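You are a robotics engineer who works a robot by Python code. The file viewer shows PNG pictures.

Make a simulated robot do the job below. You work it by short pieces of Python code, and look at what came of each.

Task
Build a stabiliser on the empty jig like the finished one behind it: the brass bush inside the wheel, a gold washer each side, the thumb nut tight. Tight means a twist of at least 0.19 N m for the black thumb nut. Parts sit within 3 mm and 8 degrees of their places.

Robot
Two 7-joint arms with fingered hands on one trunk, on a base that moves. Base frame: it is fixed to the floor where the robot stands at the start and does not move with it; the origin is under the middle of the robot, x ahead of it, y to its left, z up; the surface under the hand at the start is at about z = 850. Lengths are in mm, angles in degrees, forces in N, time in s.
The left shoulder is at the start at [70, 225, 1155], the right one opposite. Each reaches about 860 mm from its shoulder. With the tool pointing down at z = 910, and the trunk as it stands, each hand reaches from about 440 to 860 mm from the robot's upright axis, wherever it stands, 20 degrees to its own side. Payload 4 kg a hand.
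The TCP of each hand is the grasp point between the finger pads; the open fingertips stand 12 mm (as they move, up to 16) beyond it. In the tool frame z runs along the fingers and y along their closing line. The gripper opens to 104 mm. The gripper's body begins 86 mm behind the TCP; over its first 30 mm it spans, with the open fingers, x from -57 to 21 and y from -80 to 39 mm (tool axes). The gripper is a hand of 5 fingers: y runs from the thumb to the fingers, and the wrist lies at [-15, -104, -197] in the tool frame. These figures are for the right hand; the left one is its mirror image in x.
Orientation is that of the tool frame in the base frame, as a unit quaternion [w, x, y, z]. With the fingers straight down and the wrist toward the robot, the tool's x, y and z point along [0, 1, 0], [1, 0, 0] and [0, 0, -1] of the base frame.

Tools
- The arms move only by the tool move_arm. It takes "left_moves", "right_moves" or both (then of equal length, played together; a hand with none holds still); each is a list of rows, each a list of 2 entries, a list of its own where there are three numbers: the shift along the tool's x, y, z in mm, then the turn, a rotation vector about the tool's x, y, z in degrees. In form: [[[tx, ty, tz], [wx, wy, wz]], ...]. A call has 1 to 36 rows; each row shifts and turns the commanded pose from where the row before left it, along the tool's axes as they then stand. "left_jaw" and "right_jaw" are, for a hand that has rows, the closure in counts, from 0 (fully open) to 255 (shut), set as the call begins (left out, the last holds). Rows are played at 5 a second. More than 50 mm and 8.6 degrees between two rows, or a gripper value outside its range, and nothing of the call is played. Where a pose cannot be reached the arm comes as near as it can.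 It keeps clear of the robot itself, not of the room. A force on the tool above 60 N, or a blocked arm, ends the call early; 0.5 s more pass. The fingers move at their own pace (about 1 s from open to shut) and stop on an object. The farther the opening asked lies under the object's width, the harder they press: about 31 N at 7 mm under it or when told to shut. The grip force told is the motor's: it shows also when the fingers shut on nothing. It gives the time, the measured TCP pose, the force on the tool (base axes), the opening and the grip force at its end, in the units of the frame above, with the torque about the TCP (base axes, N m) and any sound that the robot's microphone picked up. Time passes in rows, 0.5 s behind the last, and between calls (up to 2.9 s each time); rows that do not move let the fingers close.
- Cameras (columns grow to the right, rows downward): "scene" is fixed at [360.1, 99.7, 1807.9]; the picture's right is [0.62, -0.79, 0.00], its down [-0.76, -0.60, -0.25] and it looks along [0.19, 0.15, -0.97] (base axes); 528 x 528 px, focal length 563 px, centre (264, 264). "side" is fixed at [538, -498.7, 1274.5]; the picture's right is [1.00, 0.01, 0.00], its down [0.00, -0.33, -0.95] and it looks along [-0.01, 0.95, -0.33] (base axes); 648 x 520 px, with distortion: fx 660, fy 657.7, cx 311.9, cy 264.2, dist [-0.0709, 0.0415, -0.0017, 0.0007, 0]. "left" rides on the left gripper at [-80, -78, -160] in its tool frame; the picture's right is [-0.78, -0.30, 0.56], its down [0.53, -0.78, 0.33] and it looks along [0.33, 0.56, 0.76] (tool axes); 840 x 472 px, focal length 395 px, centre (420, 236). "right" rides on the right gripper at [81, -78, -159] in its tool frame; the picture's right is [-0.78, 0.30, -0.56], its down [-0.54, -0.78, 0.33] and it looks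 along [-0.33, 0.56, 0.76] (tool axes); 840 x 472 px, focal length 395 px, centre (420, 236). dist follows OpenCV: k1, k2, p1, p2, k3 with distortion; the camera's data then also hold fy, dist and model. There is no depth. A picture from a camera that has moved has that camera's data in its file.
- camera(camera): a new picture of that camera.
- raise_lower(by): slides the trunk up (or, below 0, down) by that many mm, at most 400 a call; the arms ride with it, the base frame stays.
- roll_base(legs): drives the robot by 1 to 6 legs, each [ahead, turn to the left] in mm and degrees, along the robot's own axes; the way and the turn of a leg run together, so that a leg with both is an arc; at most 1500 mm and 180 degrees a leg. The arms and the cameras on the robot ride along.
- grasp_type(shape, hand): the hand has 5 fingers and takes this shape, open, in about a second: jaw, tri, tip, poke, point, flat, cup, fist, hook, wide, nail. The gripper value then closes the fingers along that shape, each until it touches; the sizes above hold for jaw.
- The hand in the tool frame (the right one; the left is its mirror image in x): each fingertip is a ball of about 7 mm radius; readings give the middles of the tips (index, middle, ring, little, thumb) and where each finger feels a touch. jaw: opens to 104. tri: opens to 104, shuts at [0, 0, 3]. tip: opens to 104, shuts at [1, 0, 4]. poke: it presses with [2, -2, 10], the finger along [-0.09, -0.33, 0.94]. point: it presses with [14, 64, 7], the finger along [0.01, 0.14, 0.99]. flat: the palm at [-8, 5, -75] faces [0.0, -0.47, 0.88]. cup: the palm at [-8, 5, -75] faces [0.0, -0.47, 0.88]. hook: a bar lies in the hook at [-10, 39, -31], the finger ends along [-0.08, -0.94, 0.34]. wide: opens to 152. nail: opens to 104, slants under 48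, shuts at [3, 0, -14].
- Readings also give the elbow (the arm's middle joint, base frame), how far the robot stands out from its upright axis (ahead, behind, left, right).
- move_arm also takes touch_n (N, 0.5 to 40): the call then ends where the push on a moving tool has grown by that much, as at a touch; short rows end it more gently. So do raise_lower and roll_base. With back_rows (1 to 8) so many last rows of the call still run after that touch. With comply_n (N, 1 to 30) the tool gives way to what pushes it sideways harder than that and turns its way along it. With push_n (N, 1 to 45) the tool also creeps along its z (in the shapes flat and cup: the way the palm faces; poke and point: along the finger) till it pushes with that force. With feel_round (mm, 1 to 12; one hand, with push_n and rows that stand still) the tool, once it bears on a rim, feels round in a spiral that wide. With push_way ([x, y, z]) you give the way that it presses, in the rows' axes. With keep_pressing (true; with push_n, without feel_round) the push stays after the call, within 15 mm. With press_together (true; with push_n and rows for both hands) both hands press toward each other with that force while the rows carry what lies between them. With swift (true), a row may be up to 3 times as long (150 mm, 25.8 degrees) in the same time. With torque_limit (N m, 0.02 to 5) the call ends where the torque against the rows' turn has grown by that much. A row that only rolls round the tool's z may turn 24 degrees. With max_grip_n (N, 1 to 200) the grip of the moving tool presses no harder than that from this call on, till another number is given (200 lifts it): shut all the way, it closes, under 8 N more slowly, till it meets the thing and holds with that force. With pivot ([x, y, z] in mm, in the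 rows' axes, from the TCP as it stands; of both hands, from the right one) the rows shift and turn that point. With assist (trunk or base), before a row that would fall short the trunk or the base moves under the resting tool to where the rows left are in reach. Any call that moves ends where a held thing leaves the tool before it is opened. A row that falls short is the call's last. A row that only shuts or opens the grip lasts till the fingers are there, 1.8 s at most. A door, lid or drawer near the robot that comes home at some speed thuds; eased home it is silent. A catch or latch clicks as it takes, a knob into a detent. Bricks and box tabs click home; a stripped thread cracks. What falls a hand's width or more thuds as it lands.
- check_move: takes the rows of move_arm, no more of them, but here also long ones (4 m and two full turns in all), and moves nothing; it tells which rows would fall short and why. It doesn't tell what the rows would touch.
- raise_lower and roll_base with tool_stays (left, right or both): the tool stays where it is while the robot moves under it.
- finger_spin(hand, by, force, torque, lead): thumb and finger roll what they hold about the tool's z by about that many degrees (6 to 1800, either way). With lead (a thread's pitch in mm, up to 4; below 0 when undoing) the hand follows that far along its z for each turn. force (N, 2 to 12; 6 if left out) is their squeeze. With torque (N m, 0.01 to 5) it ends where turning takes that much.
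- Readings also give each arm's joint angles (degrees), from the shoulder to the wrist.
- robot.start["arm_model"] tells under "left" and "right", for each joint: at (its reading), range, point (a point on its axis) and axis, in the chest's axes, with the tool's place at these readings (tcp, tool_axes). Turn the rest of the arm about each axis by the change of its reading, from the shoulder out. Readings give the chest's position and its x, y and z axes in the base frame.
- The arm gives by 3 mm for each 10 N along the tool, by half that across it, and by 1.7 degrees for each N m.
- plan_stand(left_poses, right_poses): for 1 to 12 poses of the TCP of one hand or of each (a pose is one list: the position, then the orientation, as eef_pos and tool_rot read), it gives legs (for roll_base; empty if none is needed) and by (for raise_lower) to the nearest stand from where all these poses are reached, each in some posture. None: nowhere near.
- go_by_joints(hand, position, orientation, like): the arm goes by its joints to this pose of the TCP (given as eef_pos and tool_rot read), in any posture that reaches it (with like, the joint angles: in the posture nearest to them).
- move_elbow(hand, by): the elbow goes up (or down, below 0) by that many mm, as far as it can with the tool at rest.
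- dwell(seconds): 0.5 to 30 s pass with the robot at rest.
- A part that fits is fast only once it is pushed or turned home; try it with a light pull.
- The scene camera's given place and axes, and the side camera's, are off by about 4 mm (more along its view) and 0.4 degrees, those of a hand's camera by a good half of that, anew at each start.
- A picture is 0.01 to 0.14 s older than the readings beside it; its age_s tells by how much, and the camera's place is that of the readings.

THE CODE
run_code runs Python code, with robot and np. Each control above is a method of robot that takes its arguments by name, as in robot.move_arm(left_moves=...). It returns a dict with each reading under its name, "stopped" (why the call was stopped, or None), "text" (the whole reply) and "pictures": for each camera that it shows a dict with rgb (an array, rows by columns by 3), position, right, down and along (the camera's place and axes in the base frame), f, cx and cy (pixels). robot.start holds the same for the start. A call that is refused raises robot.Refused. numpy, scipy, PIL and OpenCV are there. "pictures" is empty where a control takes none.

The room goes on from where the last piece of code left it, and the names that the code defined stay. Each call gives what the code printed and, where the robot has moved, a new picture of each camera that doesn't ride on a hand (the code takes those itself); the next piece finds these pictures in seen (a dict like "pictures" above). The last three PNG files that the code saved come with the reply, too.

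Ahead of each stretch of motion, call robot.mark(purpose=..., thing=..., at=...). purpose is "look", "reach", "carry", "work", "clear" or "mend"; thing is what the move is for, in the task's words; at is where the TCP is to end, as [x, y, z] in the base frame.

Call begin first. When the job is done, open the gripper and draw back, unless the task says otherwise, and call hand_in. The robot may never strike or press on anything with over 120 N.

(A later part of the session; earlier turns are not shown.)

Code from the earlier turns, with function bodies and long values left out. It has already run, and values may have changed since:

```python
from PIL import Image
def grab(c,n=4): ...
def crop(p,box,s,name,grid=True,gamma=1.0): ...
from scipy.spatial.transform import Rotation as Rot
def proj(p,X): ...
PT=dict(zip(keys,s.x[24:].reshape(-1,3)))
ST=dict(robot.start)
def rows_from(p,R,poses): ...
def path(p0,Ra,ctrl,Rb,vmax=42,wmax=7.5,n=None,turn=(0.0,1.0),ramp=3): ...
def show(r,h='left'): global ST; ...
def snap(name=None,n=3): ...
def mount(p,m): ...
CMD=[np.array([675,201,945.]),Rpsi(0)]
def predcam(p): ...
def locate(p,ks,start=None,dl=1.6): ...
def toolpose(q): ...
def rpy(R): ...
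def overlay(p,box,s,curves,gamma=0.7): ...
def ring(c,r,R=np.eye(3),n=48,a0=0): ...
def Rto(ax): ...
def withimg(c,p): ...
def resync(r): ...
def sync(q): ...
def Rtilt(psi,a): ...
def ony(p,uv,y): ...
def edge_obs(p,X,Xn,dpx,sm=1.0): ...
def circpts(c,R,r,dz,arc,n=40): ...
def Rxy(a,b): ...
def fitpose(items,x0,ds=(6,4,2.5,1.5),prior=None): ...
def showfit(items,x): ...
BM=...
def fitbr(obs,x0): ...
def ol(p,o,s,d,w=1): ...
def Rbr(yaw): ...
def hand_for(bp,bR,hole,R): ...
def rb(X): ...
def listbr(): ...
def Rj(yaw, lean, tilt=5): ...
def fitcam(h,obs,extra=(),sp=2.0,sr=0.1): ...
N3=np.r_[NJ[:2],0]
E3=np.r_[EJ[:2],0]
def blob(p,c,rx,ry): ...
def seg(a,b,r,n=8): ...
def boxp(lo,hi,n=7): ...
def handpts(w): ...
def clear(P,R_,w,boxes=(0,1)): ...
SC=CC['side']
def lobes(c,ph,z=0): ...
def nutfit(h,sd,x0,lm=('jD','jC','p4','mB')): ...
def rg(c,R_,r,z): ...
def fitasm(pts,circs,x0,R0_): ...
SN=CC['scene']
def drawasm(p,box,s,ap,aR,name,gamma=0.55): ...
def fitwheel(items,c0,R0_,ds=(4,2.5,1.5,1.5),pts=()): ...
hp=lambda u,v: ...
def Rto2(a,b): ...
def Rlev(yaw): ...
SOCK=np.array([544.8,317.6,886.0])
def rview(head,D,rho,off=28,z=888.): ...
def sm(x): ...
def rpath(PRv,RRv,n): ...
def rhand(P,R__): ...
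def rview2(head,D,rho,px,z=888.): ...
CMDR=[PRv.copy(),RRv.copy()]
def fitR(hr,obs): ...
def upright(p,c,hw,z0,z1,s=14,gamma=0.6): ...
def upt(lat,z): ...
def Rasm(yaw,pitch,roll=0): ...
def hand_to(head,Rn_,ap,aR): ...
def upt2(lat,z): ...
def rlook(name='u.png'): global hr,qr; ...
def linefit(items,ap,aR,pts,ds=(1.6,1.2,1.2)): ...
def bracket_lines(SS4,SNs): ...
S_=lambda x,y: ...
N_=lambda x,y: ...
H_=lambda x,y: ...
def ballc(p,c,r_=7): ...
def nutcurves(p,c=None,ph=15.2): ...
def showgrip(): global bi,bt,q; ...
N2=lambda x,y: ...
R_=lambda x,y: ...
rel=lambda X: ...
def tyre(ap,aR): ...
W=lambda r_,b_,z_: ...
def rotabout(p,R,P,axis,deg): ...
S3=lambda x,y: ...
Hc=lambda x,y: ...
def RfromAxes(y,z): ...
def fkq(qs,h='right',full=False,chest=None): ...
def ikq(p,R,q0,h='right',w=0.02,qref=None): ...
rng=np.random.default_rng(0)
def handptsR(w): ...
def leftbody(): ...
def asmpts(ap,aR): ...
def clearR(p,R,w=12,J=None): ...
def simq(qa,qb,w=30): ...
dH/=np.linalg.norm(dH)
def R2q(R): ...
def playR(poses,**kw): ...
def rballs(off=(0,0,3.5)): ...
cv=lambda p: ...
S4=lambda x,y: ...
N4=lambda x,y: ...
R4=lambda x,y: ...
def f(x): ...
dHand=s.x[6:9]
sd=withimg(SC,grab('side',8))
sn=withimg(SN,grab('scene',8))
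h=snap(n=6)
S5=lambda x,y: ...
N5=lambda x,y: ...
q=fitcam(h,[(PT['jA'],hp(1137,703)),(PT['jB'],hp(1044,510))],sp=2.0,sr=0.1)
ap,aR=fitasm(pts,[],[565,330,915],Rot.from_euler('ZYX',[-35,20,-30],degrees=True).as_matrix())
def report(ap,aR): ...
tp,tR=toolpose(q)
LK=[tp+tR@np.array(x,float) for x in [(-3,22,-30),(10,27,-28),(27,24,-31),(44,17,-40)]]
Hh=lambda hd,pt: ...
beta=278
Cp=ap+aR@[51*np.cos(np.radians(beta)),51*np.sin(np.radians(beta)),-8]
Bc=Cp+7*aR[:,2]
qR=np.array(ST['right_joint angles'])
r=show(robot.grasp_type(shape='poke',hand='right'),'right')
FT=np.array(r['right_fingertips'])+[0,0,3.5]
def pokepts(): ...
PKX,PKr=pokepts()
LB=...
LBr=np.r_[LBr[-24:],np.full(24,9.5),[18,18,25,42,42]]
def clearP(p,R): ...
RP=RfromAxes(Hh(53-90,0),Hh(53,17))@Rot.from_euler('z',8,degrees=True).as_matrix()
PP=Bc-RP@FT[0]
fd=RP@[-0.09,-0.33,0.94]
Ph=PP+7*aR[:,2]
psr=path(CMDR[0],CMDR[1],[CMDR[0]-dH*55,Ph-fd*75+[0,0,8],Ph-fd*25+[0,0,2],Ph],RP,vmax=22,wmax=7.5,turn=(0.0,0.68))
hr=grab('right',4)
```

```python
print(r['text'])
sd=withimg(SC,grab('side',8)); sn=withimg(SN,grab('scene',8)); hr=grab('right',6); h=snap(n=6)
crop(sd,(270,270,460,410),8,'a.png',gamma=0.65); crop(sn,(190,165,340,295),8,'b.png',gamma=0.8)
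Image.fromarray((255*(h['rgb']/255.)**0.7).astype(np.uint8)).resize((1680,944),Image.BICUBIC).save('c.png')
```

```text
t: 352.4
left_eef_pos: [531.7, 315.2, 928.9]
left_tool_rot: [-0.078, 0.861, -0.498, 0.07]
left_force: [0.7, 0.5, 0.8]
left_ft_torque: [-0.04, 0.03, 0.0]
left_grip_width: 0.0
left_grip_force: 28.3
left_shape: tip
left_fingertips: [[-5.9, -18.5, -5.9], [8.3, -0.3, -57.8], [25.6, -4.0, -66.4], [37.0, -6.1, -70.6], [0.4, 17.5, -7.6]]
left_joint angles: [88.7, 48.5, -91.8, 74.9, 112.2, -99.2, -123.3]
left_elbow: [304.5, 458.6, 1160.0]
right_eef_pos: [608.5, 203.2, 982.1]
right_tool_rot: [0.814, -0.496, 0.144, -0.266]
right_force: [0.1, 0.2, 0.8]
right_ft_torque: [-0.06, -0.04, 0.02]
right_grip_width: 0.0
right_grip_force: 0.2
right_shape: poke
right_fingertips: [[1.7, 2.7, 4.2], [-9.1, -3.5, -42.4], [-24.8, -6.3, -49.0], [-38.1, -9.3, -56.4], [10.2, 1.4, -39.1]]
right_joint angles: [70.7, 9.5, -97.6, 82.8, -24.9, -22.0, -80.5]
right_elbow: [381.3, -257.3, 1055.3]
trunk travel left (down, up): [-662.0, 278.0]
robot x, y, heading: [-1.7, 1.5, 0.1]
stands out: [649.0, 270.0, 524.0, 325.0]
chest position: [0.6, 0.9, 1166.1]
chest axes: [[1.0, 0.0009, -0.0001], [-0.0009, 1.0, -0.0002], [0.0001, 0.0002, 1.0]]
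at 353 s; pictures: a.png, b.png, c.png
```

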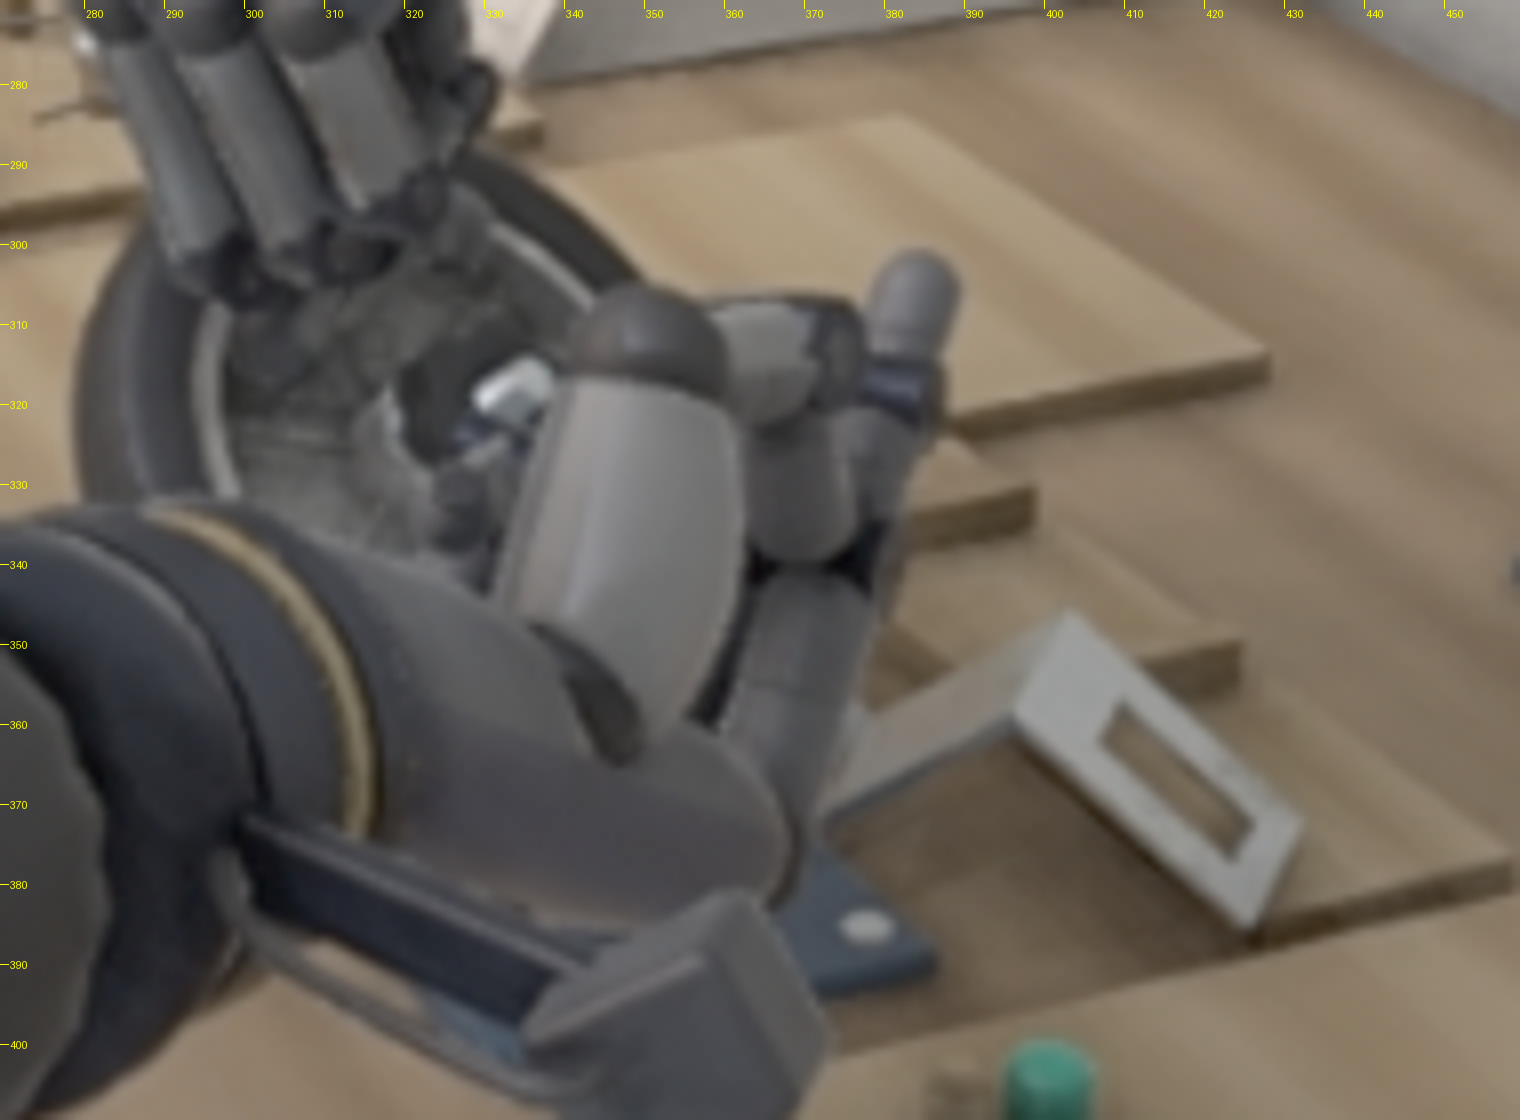

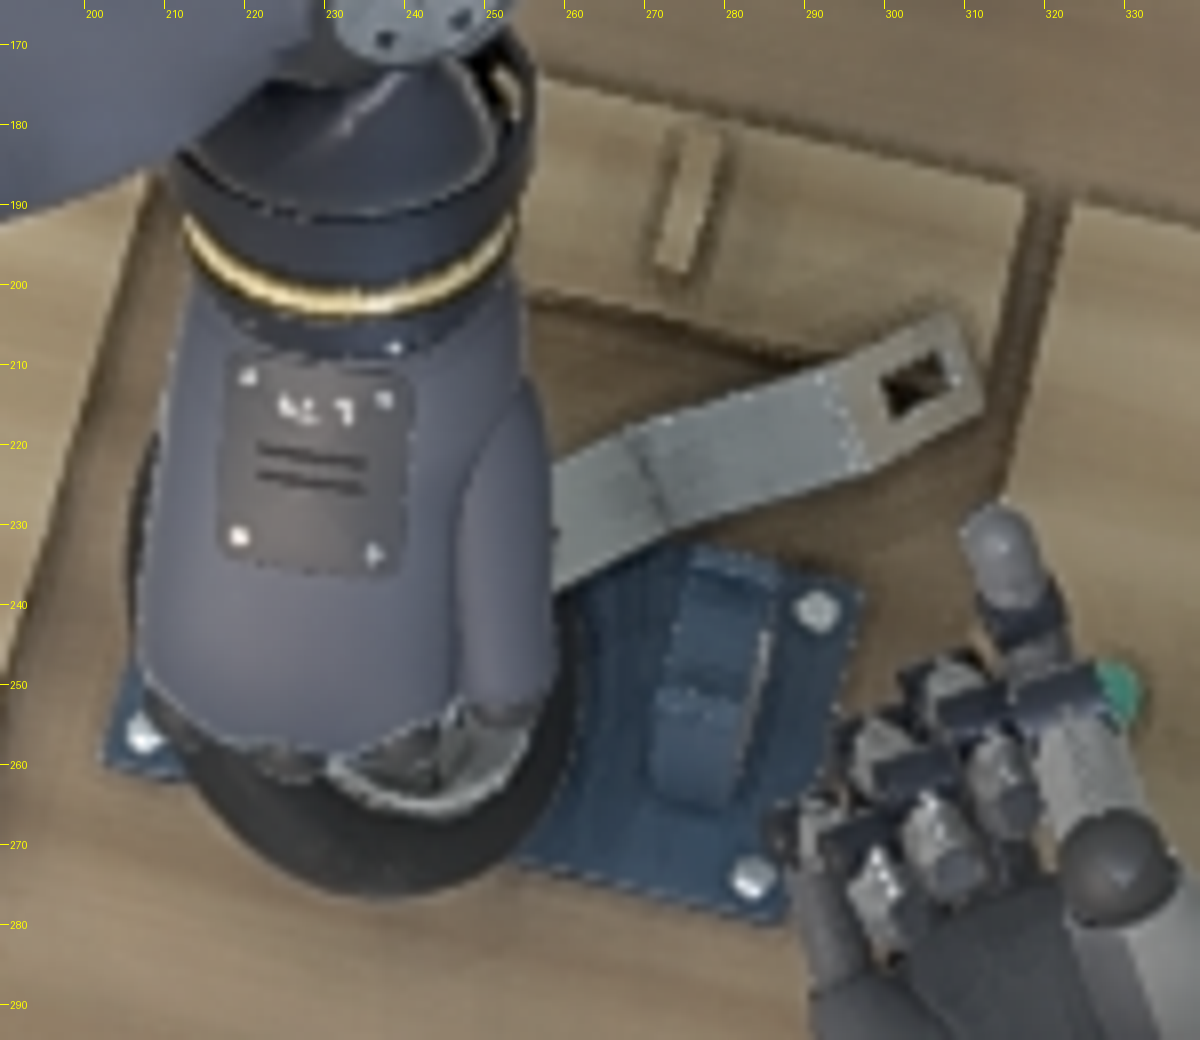

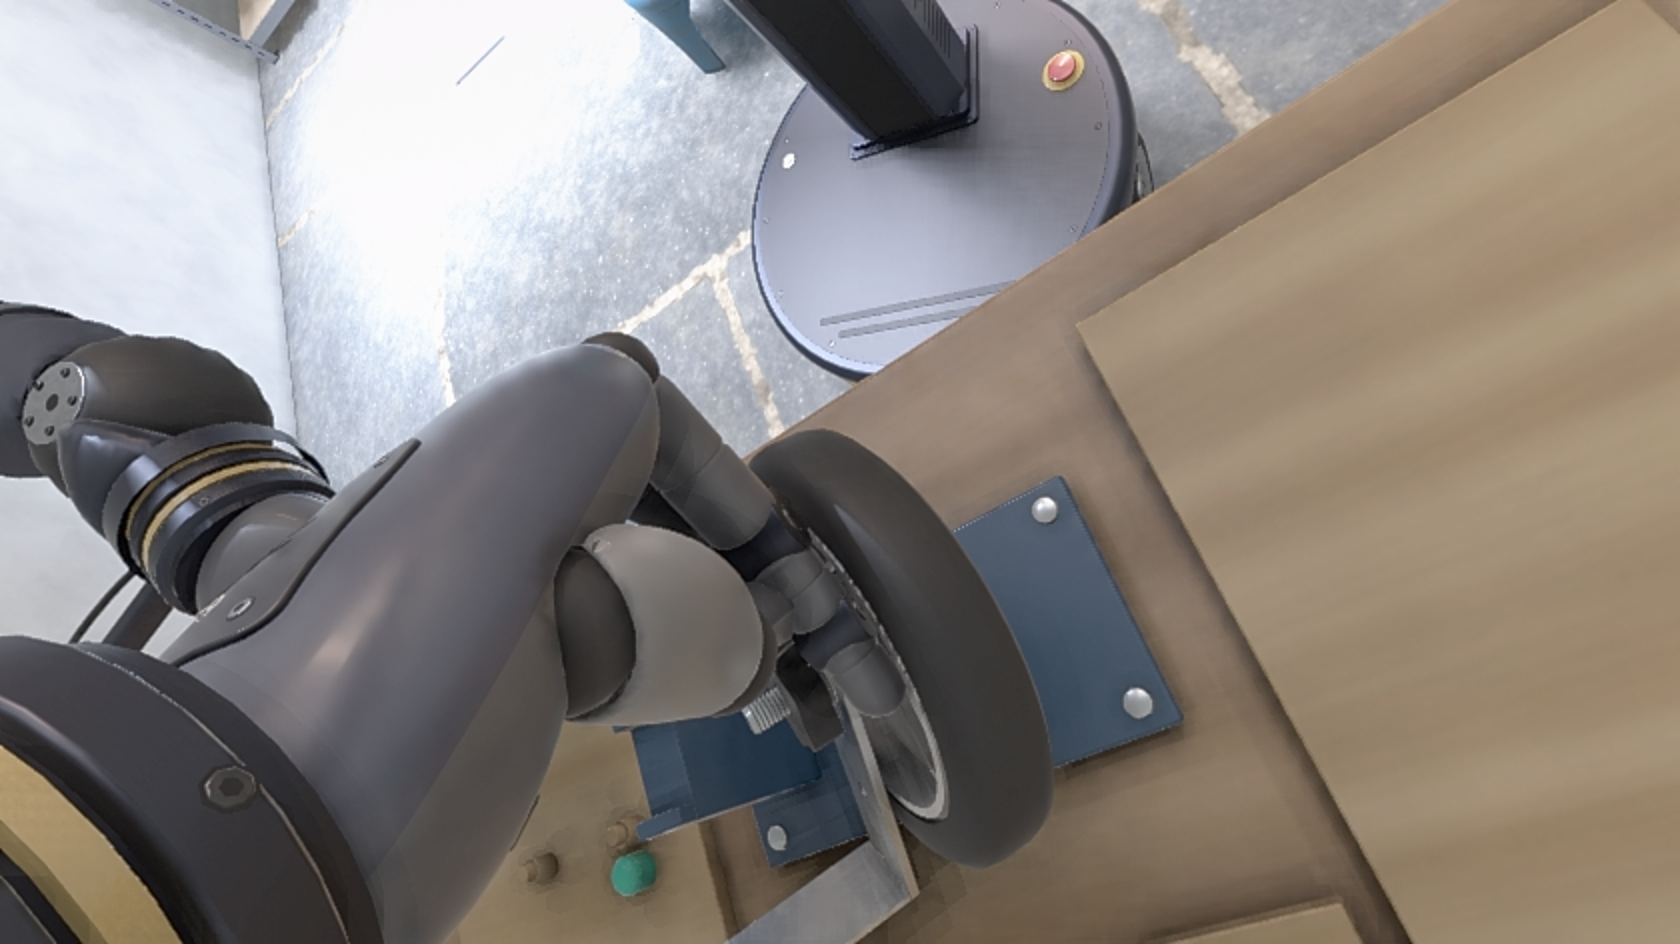

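```python
S6=lambda x,y: np.array([270+x/8-0.4,270+y/8])
q=fitcam(h,[(PT['jA'],hp(1138,703)),(PT['jB'],hp(1044,510)),(PT['jC'],hp(777.5,837))],sp=2.0,sr=0.1)
pts=[(sd,'tFL',S6(1012,712),1),(sd,'tBL',S6(1072,606),1),(sd,'tFR',S6(1247,925),1),(sd,'tBR',S6(1303,820),1),(sd,'lF',S6(815,830),.5),(sd,(0,0,22.1),S6(535,378),1),
(sn,'tBR',N5(950,312),1),(sn,'tFR',N5(987,408),1),(sn,'tBL',N5(825,372),.7),(sn,'tFL',N5(865,470),.7),(sn,'iB',N5(628,432),.7),(sn,'iF',N5(672,528),.7),
(q,(0,0,22.1),hp(752,722),0.6),(q,'lB',hp(920,895),0.6)]
ap,aR=fitasm(pts,[],[555,295,910],Rot.from_euler('ZYX',[-25,45,15],degrees=True).as_matrix())
report(ap,aR)
for k in ['tFR','tBR']: print(k,rel(ap+aR@BM[k]))
tp,tR=toolpose(q); print('tool',tp,rel(tp),rpy(tR),'cmd',CMD[0],rpy(CMD[1]))
FT=np.array(ST['left_fingertips'])+[0,0.5,3.7]
for X in (FT[0],FT[4],(-3,22,-30),(10,27,-28),(27,24,-31),(44,17,-40)): X=tp+tR@np.array(X,float); print(np.round(rel(X),1),'in asm',np.round(aR.T@(X-ap),1))
drawasm(sd,(270,270,460,410),7,ap,aR,'a.png'); drawasm(q,(280,200,650,472),4,ap,aR,'b.png'); drawasm(sn,(190,165,340,295),8,ap,aR,'c.png')
```

```text
d [-0.9   0.28  0.8  -0.03 -0.02 -0.02] res [-0.1 -0.8  1.2  0.5 -0.7  0.1]
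hole [549.13 301.43 916.53] ZYX [-9.1  41.94 30.13] axis [ 0.49 -0.59  0.64] res [ 0.2 -0.2 -0.1  0.4  0.4  0.   0.   0.2  0.3 -0.1  0.1 -0.6  0.2 -0.2 -0.2  0.1  0.5 -0.3  0.1  0.1  0.2 -0.3 -0.6 -0.1  0.1 -0.5 -0.  -0.3]
nut [552.7 297.1 921.2] [ 21.9  -1.3 921.2]
headbot [529.8 324.5 891.2] [-12.5 -10.7 891.2]
washer [532.4 321.4 894.7] [ -8.6  -9.7 894.7]
wheelc [539.8 312.6 904.3] [  2.5  -6.6 904.3]
bolttop [560.  288.5 930.7] [ 32.8   1.7 930.7]
footF [608.3 283.3 850.1] [ 57.6  43.5 850.1]
footB [619.2 301.9 858.8] [ 45.2  61.1 858.8]
tabend [683.4 263.1 861.4] [107.2 103.4 861.4]
com [556.7 305.3 898.7] [ 16.1   5.7 898.7]
low [ 32.77   0.83 854.76] high [-27.82 -14.1  953.85] rmax [ 47.5  -17.6  868.52]
pillar gap 22.50260905907395 [ 47.5  -17.6  868.52]
axis rb [0.74 0.2  0.64] tilt 49.955542461638 x [ 0.41  0.62 -0.67]
tFR [121.68  86.21 854.87]
tBR [109.31 103.82 863.53]
tool [532.78 313.72 930.8 ] [ -1.48 -12.54 930.8 ] [   2.45   11.82 -149.96] cmd [533.24 315.04 932.06] [   2.51   11.88 -149.82]
[ -9.1   4.  936.4] in asm [-19.6  26.2  -4.7]
[  0.5 -30.9 930.9] in asm [-33.6  -7.4  -8.2]
[ -3.1 -40.5 955.5] in asm [-57.5  -3.6   3. ]
[ 10.3 -43.8 953.1] in asm [-52.3 -14.2  10.7]
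[ 26.9 -40.  957.3] in asm [-46.  -18.6  26.4]
[ 43.  -33.6 968.3] in asm [-42.7 -18.2  46.6]
at 353 s; pictures: a.png, b.png, c.png
```

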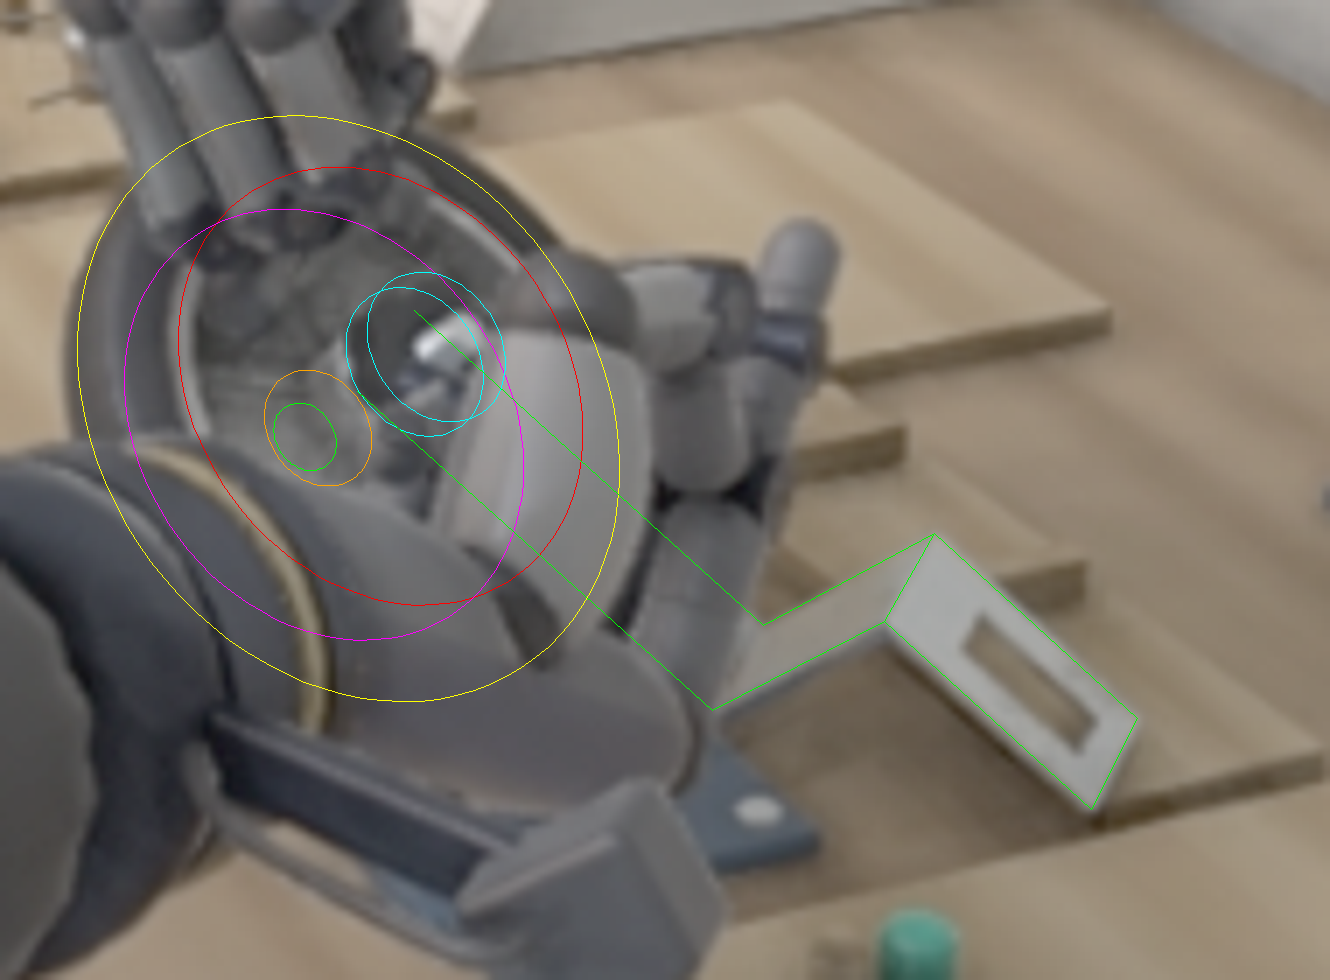

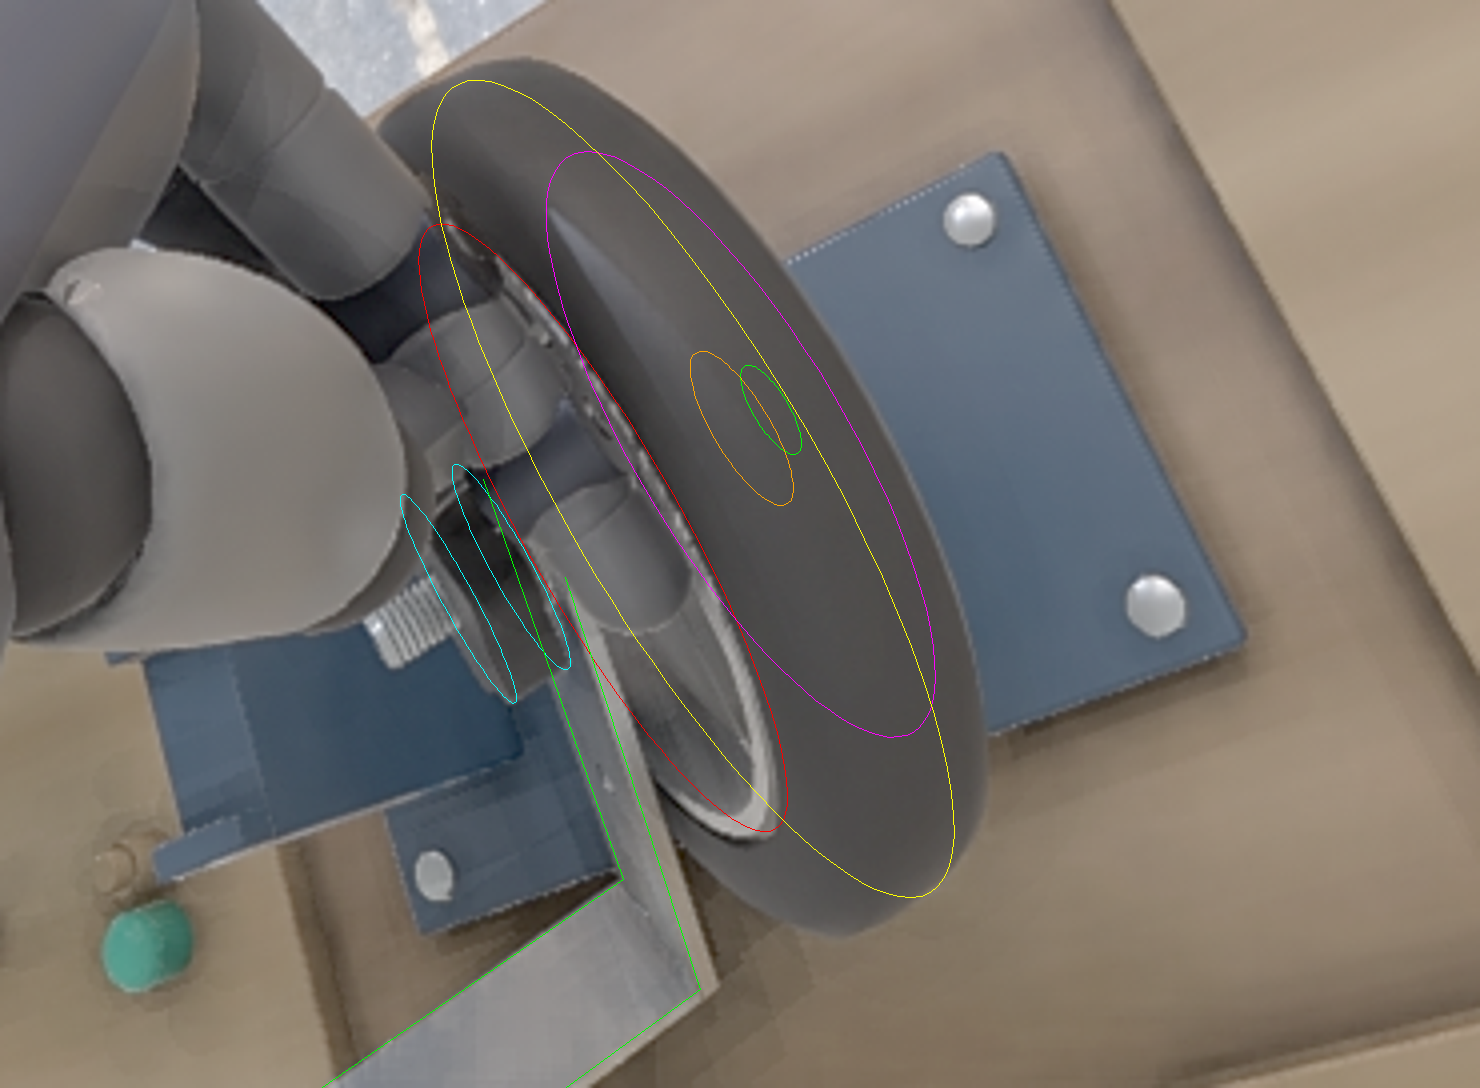

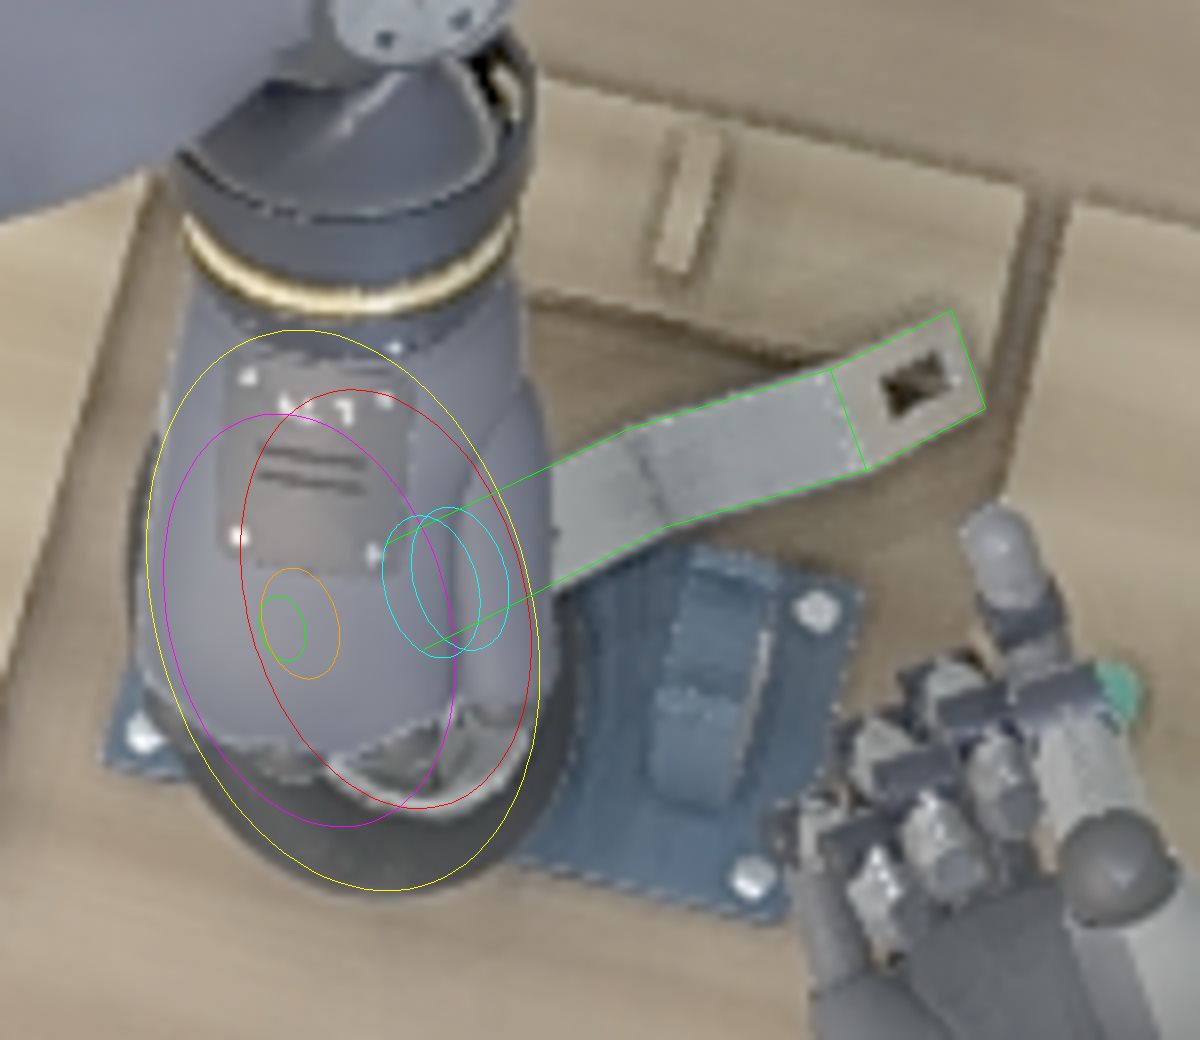

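```python
CMD[0]=tp.copy()
u=aR[:,2]+0.15*aR[:,0]; u/=np.linalg.norm(u)
n=12
psl=path(CMD[0],CMD[1],[CMD[0]+u*22,CMD[0]+u*36+[0,0,8],CMD[0]+u*42+[0,0,32]],CMD[1],n=n,ramp=6)
PRb=np.array([462,-50,1035.])
psr=path(CMDR[0],CMDR[1],[CMDR[0]-dH*90+[0,0,5],PRb],CMDR[1],n=n,ramp=3)
print([round(np.linalg.norm(p_[0]-CMD[0]),1) for p_ in psl],[round(np.linalg.norm(a[0]-b[0])) for a,b in zip(psr[1:],psr)])
rl,rr_=rows_from(CMD[0],CMD[1],psl),rows_from(CMDR[0],CMDR[1],psr)
ck=robot.check_move(left_moves=rl,right_moves=rr_)['text']; print(ck[:400])
print(np.round(ikq(PRb,CMDR[1],np.array(ST['right_joint angles']))[0]))
# reach of the wide grip
t_=np.cross([0,0,1],aR[:,2]); t_/=np.linalg.norm(t_); print('t',rb(t_))
qL=np.array(ST['left_joint angles']); WC=ap+aR@[0,0,-19]
loL,hiL=np.array(robot.start['arm_model']['left']['range']).T
for dphi in (-20,0,20):
    y_=Rot.from_rotvec(np.radians(dphi)*aR[:,2]).as_matrix()@t_
    RW=RfromAxes(y_,-aR[:,2]); sols=[]
    for i in range(14):
        x,e=ikq(WC,RW,rng.uniform(loL,hiL) if i else np.array([88,48,-92,75,112,-99,60.]),'left',qref=np.array([88,48,-92,75,112,-99,60.]))
        if e<1 and not any(np.abs(x-s).max()<8 for s in sols): sols.append(x)
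    for x in sols: print(dphi,np.round(x),'elbow',np.round(fkq(x,'left',True)[2][3]))
```

```text
[np.float64(1.1), np.float64(4.0), np.float64(8.7), np.float64(15.2), np.float64(23.4), np.float64(33.3), np.float64(43.1), np.float64(50.9), np.float64(57.0), np.float64(61.4), np.float64(64.1), np.float64(65.1)] [17, 28, 32, 32, 32, 32, 32, 32, 28, 17, 6]
every row is in reach
left fingertips at the last pose, as now bent (base frame): [[572.0, 305.0, 998.0], [552.0, 277.0, 1042.0], [562.0, 264.0, 1050.0], [567.0, 254.0, 1056.0], [542.0, 279.0, 989.0]]
right fingertips at the last pose, as now bent (base frame): [[468.0, -48.0, 1040.0], [433.0, -80.0, 1022.0], [414.0, -79.0, 1020.0], [401.0, -77.0, 1018.0], [448.0, -83.0, 1023.0]]
[ 69.  63. -98. 135. -32. -20. -82.]
t [-0.26  0.96 -0.  ]
-20 [  96.   31. -117.   88.   64. -102.   62.] elbow [ 361.  381. 1189.]
-20 [ 37. -23.  15.  88. 106.  93. 157.] elbow [271. 101. 935.]
-20 [  37.    1.  -12.   88.  -45. -115.  -10.] elbow [284. 226. 914.]
0 [  95.   25. -121.   84.   63. -110.   80.] elbow [ 376.  351. 1184.]
0 [  36.    0.  -16.   84.  -56. -115.    7.] elbow [282. 222. 912.]
0 [ 109.   13. -147.   84.  -95.   92.  -95.] elbow [ 382.  288. 1256.]
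20 [  96.   17. -129.   76.   69. -115.   97.] elbow [ 389.  310. 1185.]
20 [  37.   -3.  -15.   76.  -69. -115.   24.] elbow [284. 202. 915.]
20 [ 104.    9. -147.   76.  -94.  103.  -80.] elbow [ 393.  265. 1228.]
20 [  37.   -3.  -15.   76.  111.  115. -156.] elbow [284. 202. 915.]
at 353 s; pictures: scene, side
```

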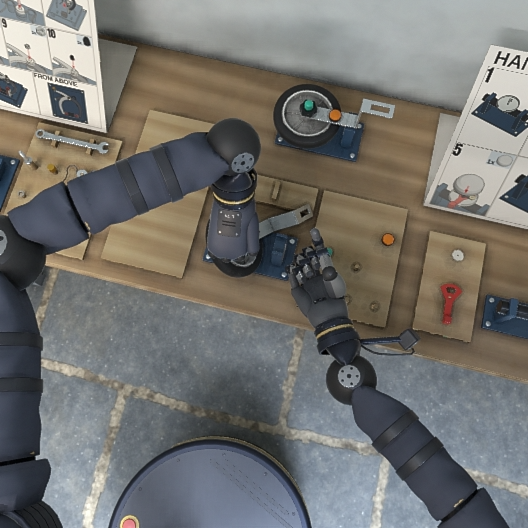

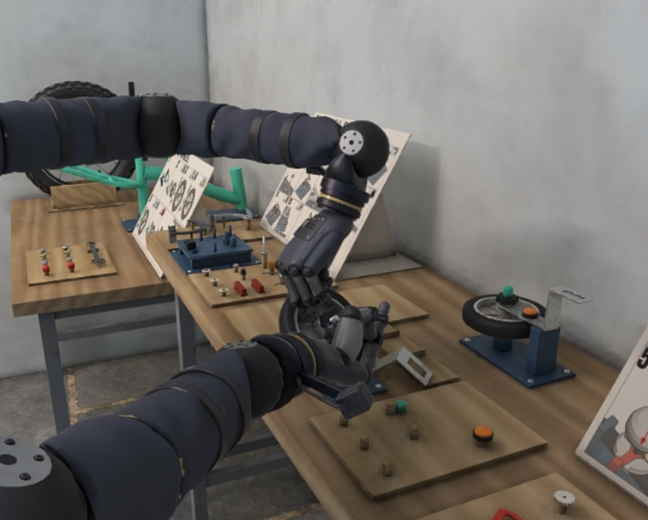

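```python
robot.mark(purpose="mend",thing="wheel",at=[float(v) for v in psl[-1][0]])
r=show(robot.move_arm(left_moves=rl,right_moves=rr_))
CMD[0]=psl[-1][0].copy(); CMDR[0]=PRb.copy()
r=show(robot.grasp_type(shape='wide',hand='left'))
sd=withimg(SC,grab('side',8)); sn=withimg(SN,grab('scene',8)); h=snap(n=6)
drawasm(sd,(270,270,460,410),8,ap,aR,'a.png'); drawasm(sn,(190,165,340,295),8,ap,aR,'b.png')
Image.fromarray((255*(h['rgb']/255.)**0.7).astype(np.uint8)).resize((1680,944),Image.BICUBIC).save('c.png')
```

```text
t 355.6 stop None | pos [557.4 287.3 984.3] rpy [   2.49   11.78 -149.99] F [0.0, 0.8, -0.6] T [0.02, -0.02, 0.01] w 0.0 gf 27.4
    left_fingertips: [[-3.3, -6.0, 1.1], [9.2, -3.2, -46.1], [24.7, -7.0, -56.8], [36.7, -8.2, -62.1], [7.3, -1.1, 1.1]]
    left joints allow a turn about the tool's z of: [60.0, -270.0]
    right joints allow a turn about the tool's z of: [360.0, -140.0]
t 356.6 stop None | pos [557.4 287.2 984.1] rpy [   2.49   11.78 -149.99] F [0.1, 0.0, -0.4] T [-0.02, 0.01, -0.03] w 148.5 gf 0.0
    left_fingertips: [[-5.2, 80.8, -12.5], [10.4, 82.0, -12.2], [28.1, 79.3, -13.6], [46.1, 69.3, -29.1], [0.9, -81.1, -13.3]]
at 357 s; pictures: scene, side, a.png, b.png, c.png
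```

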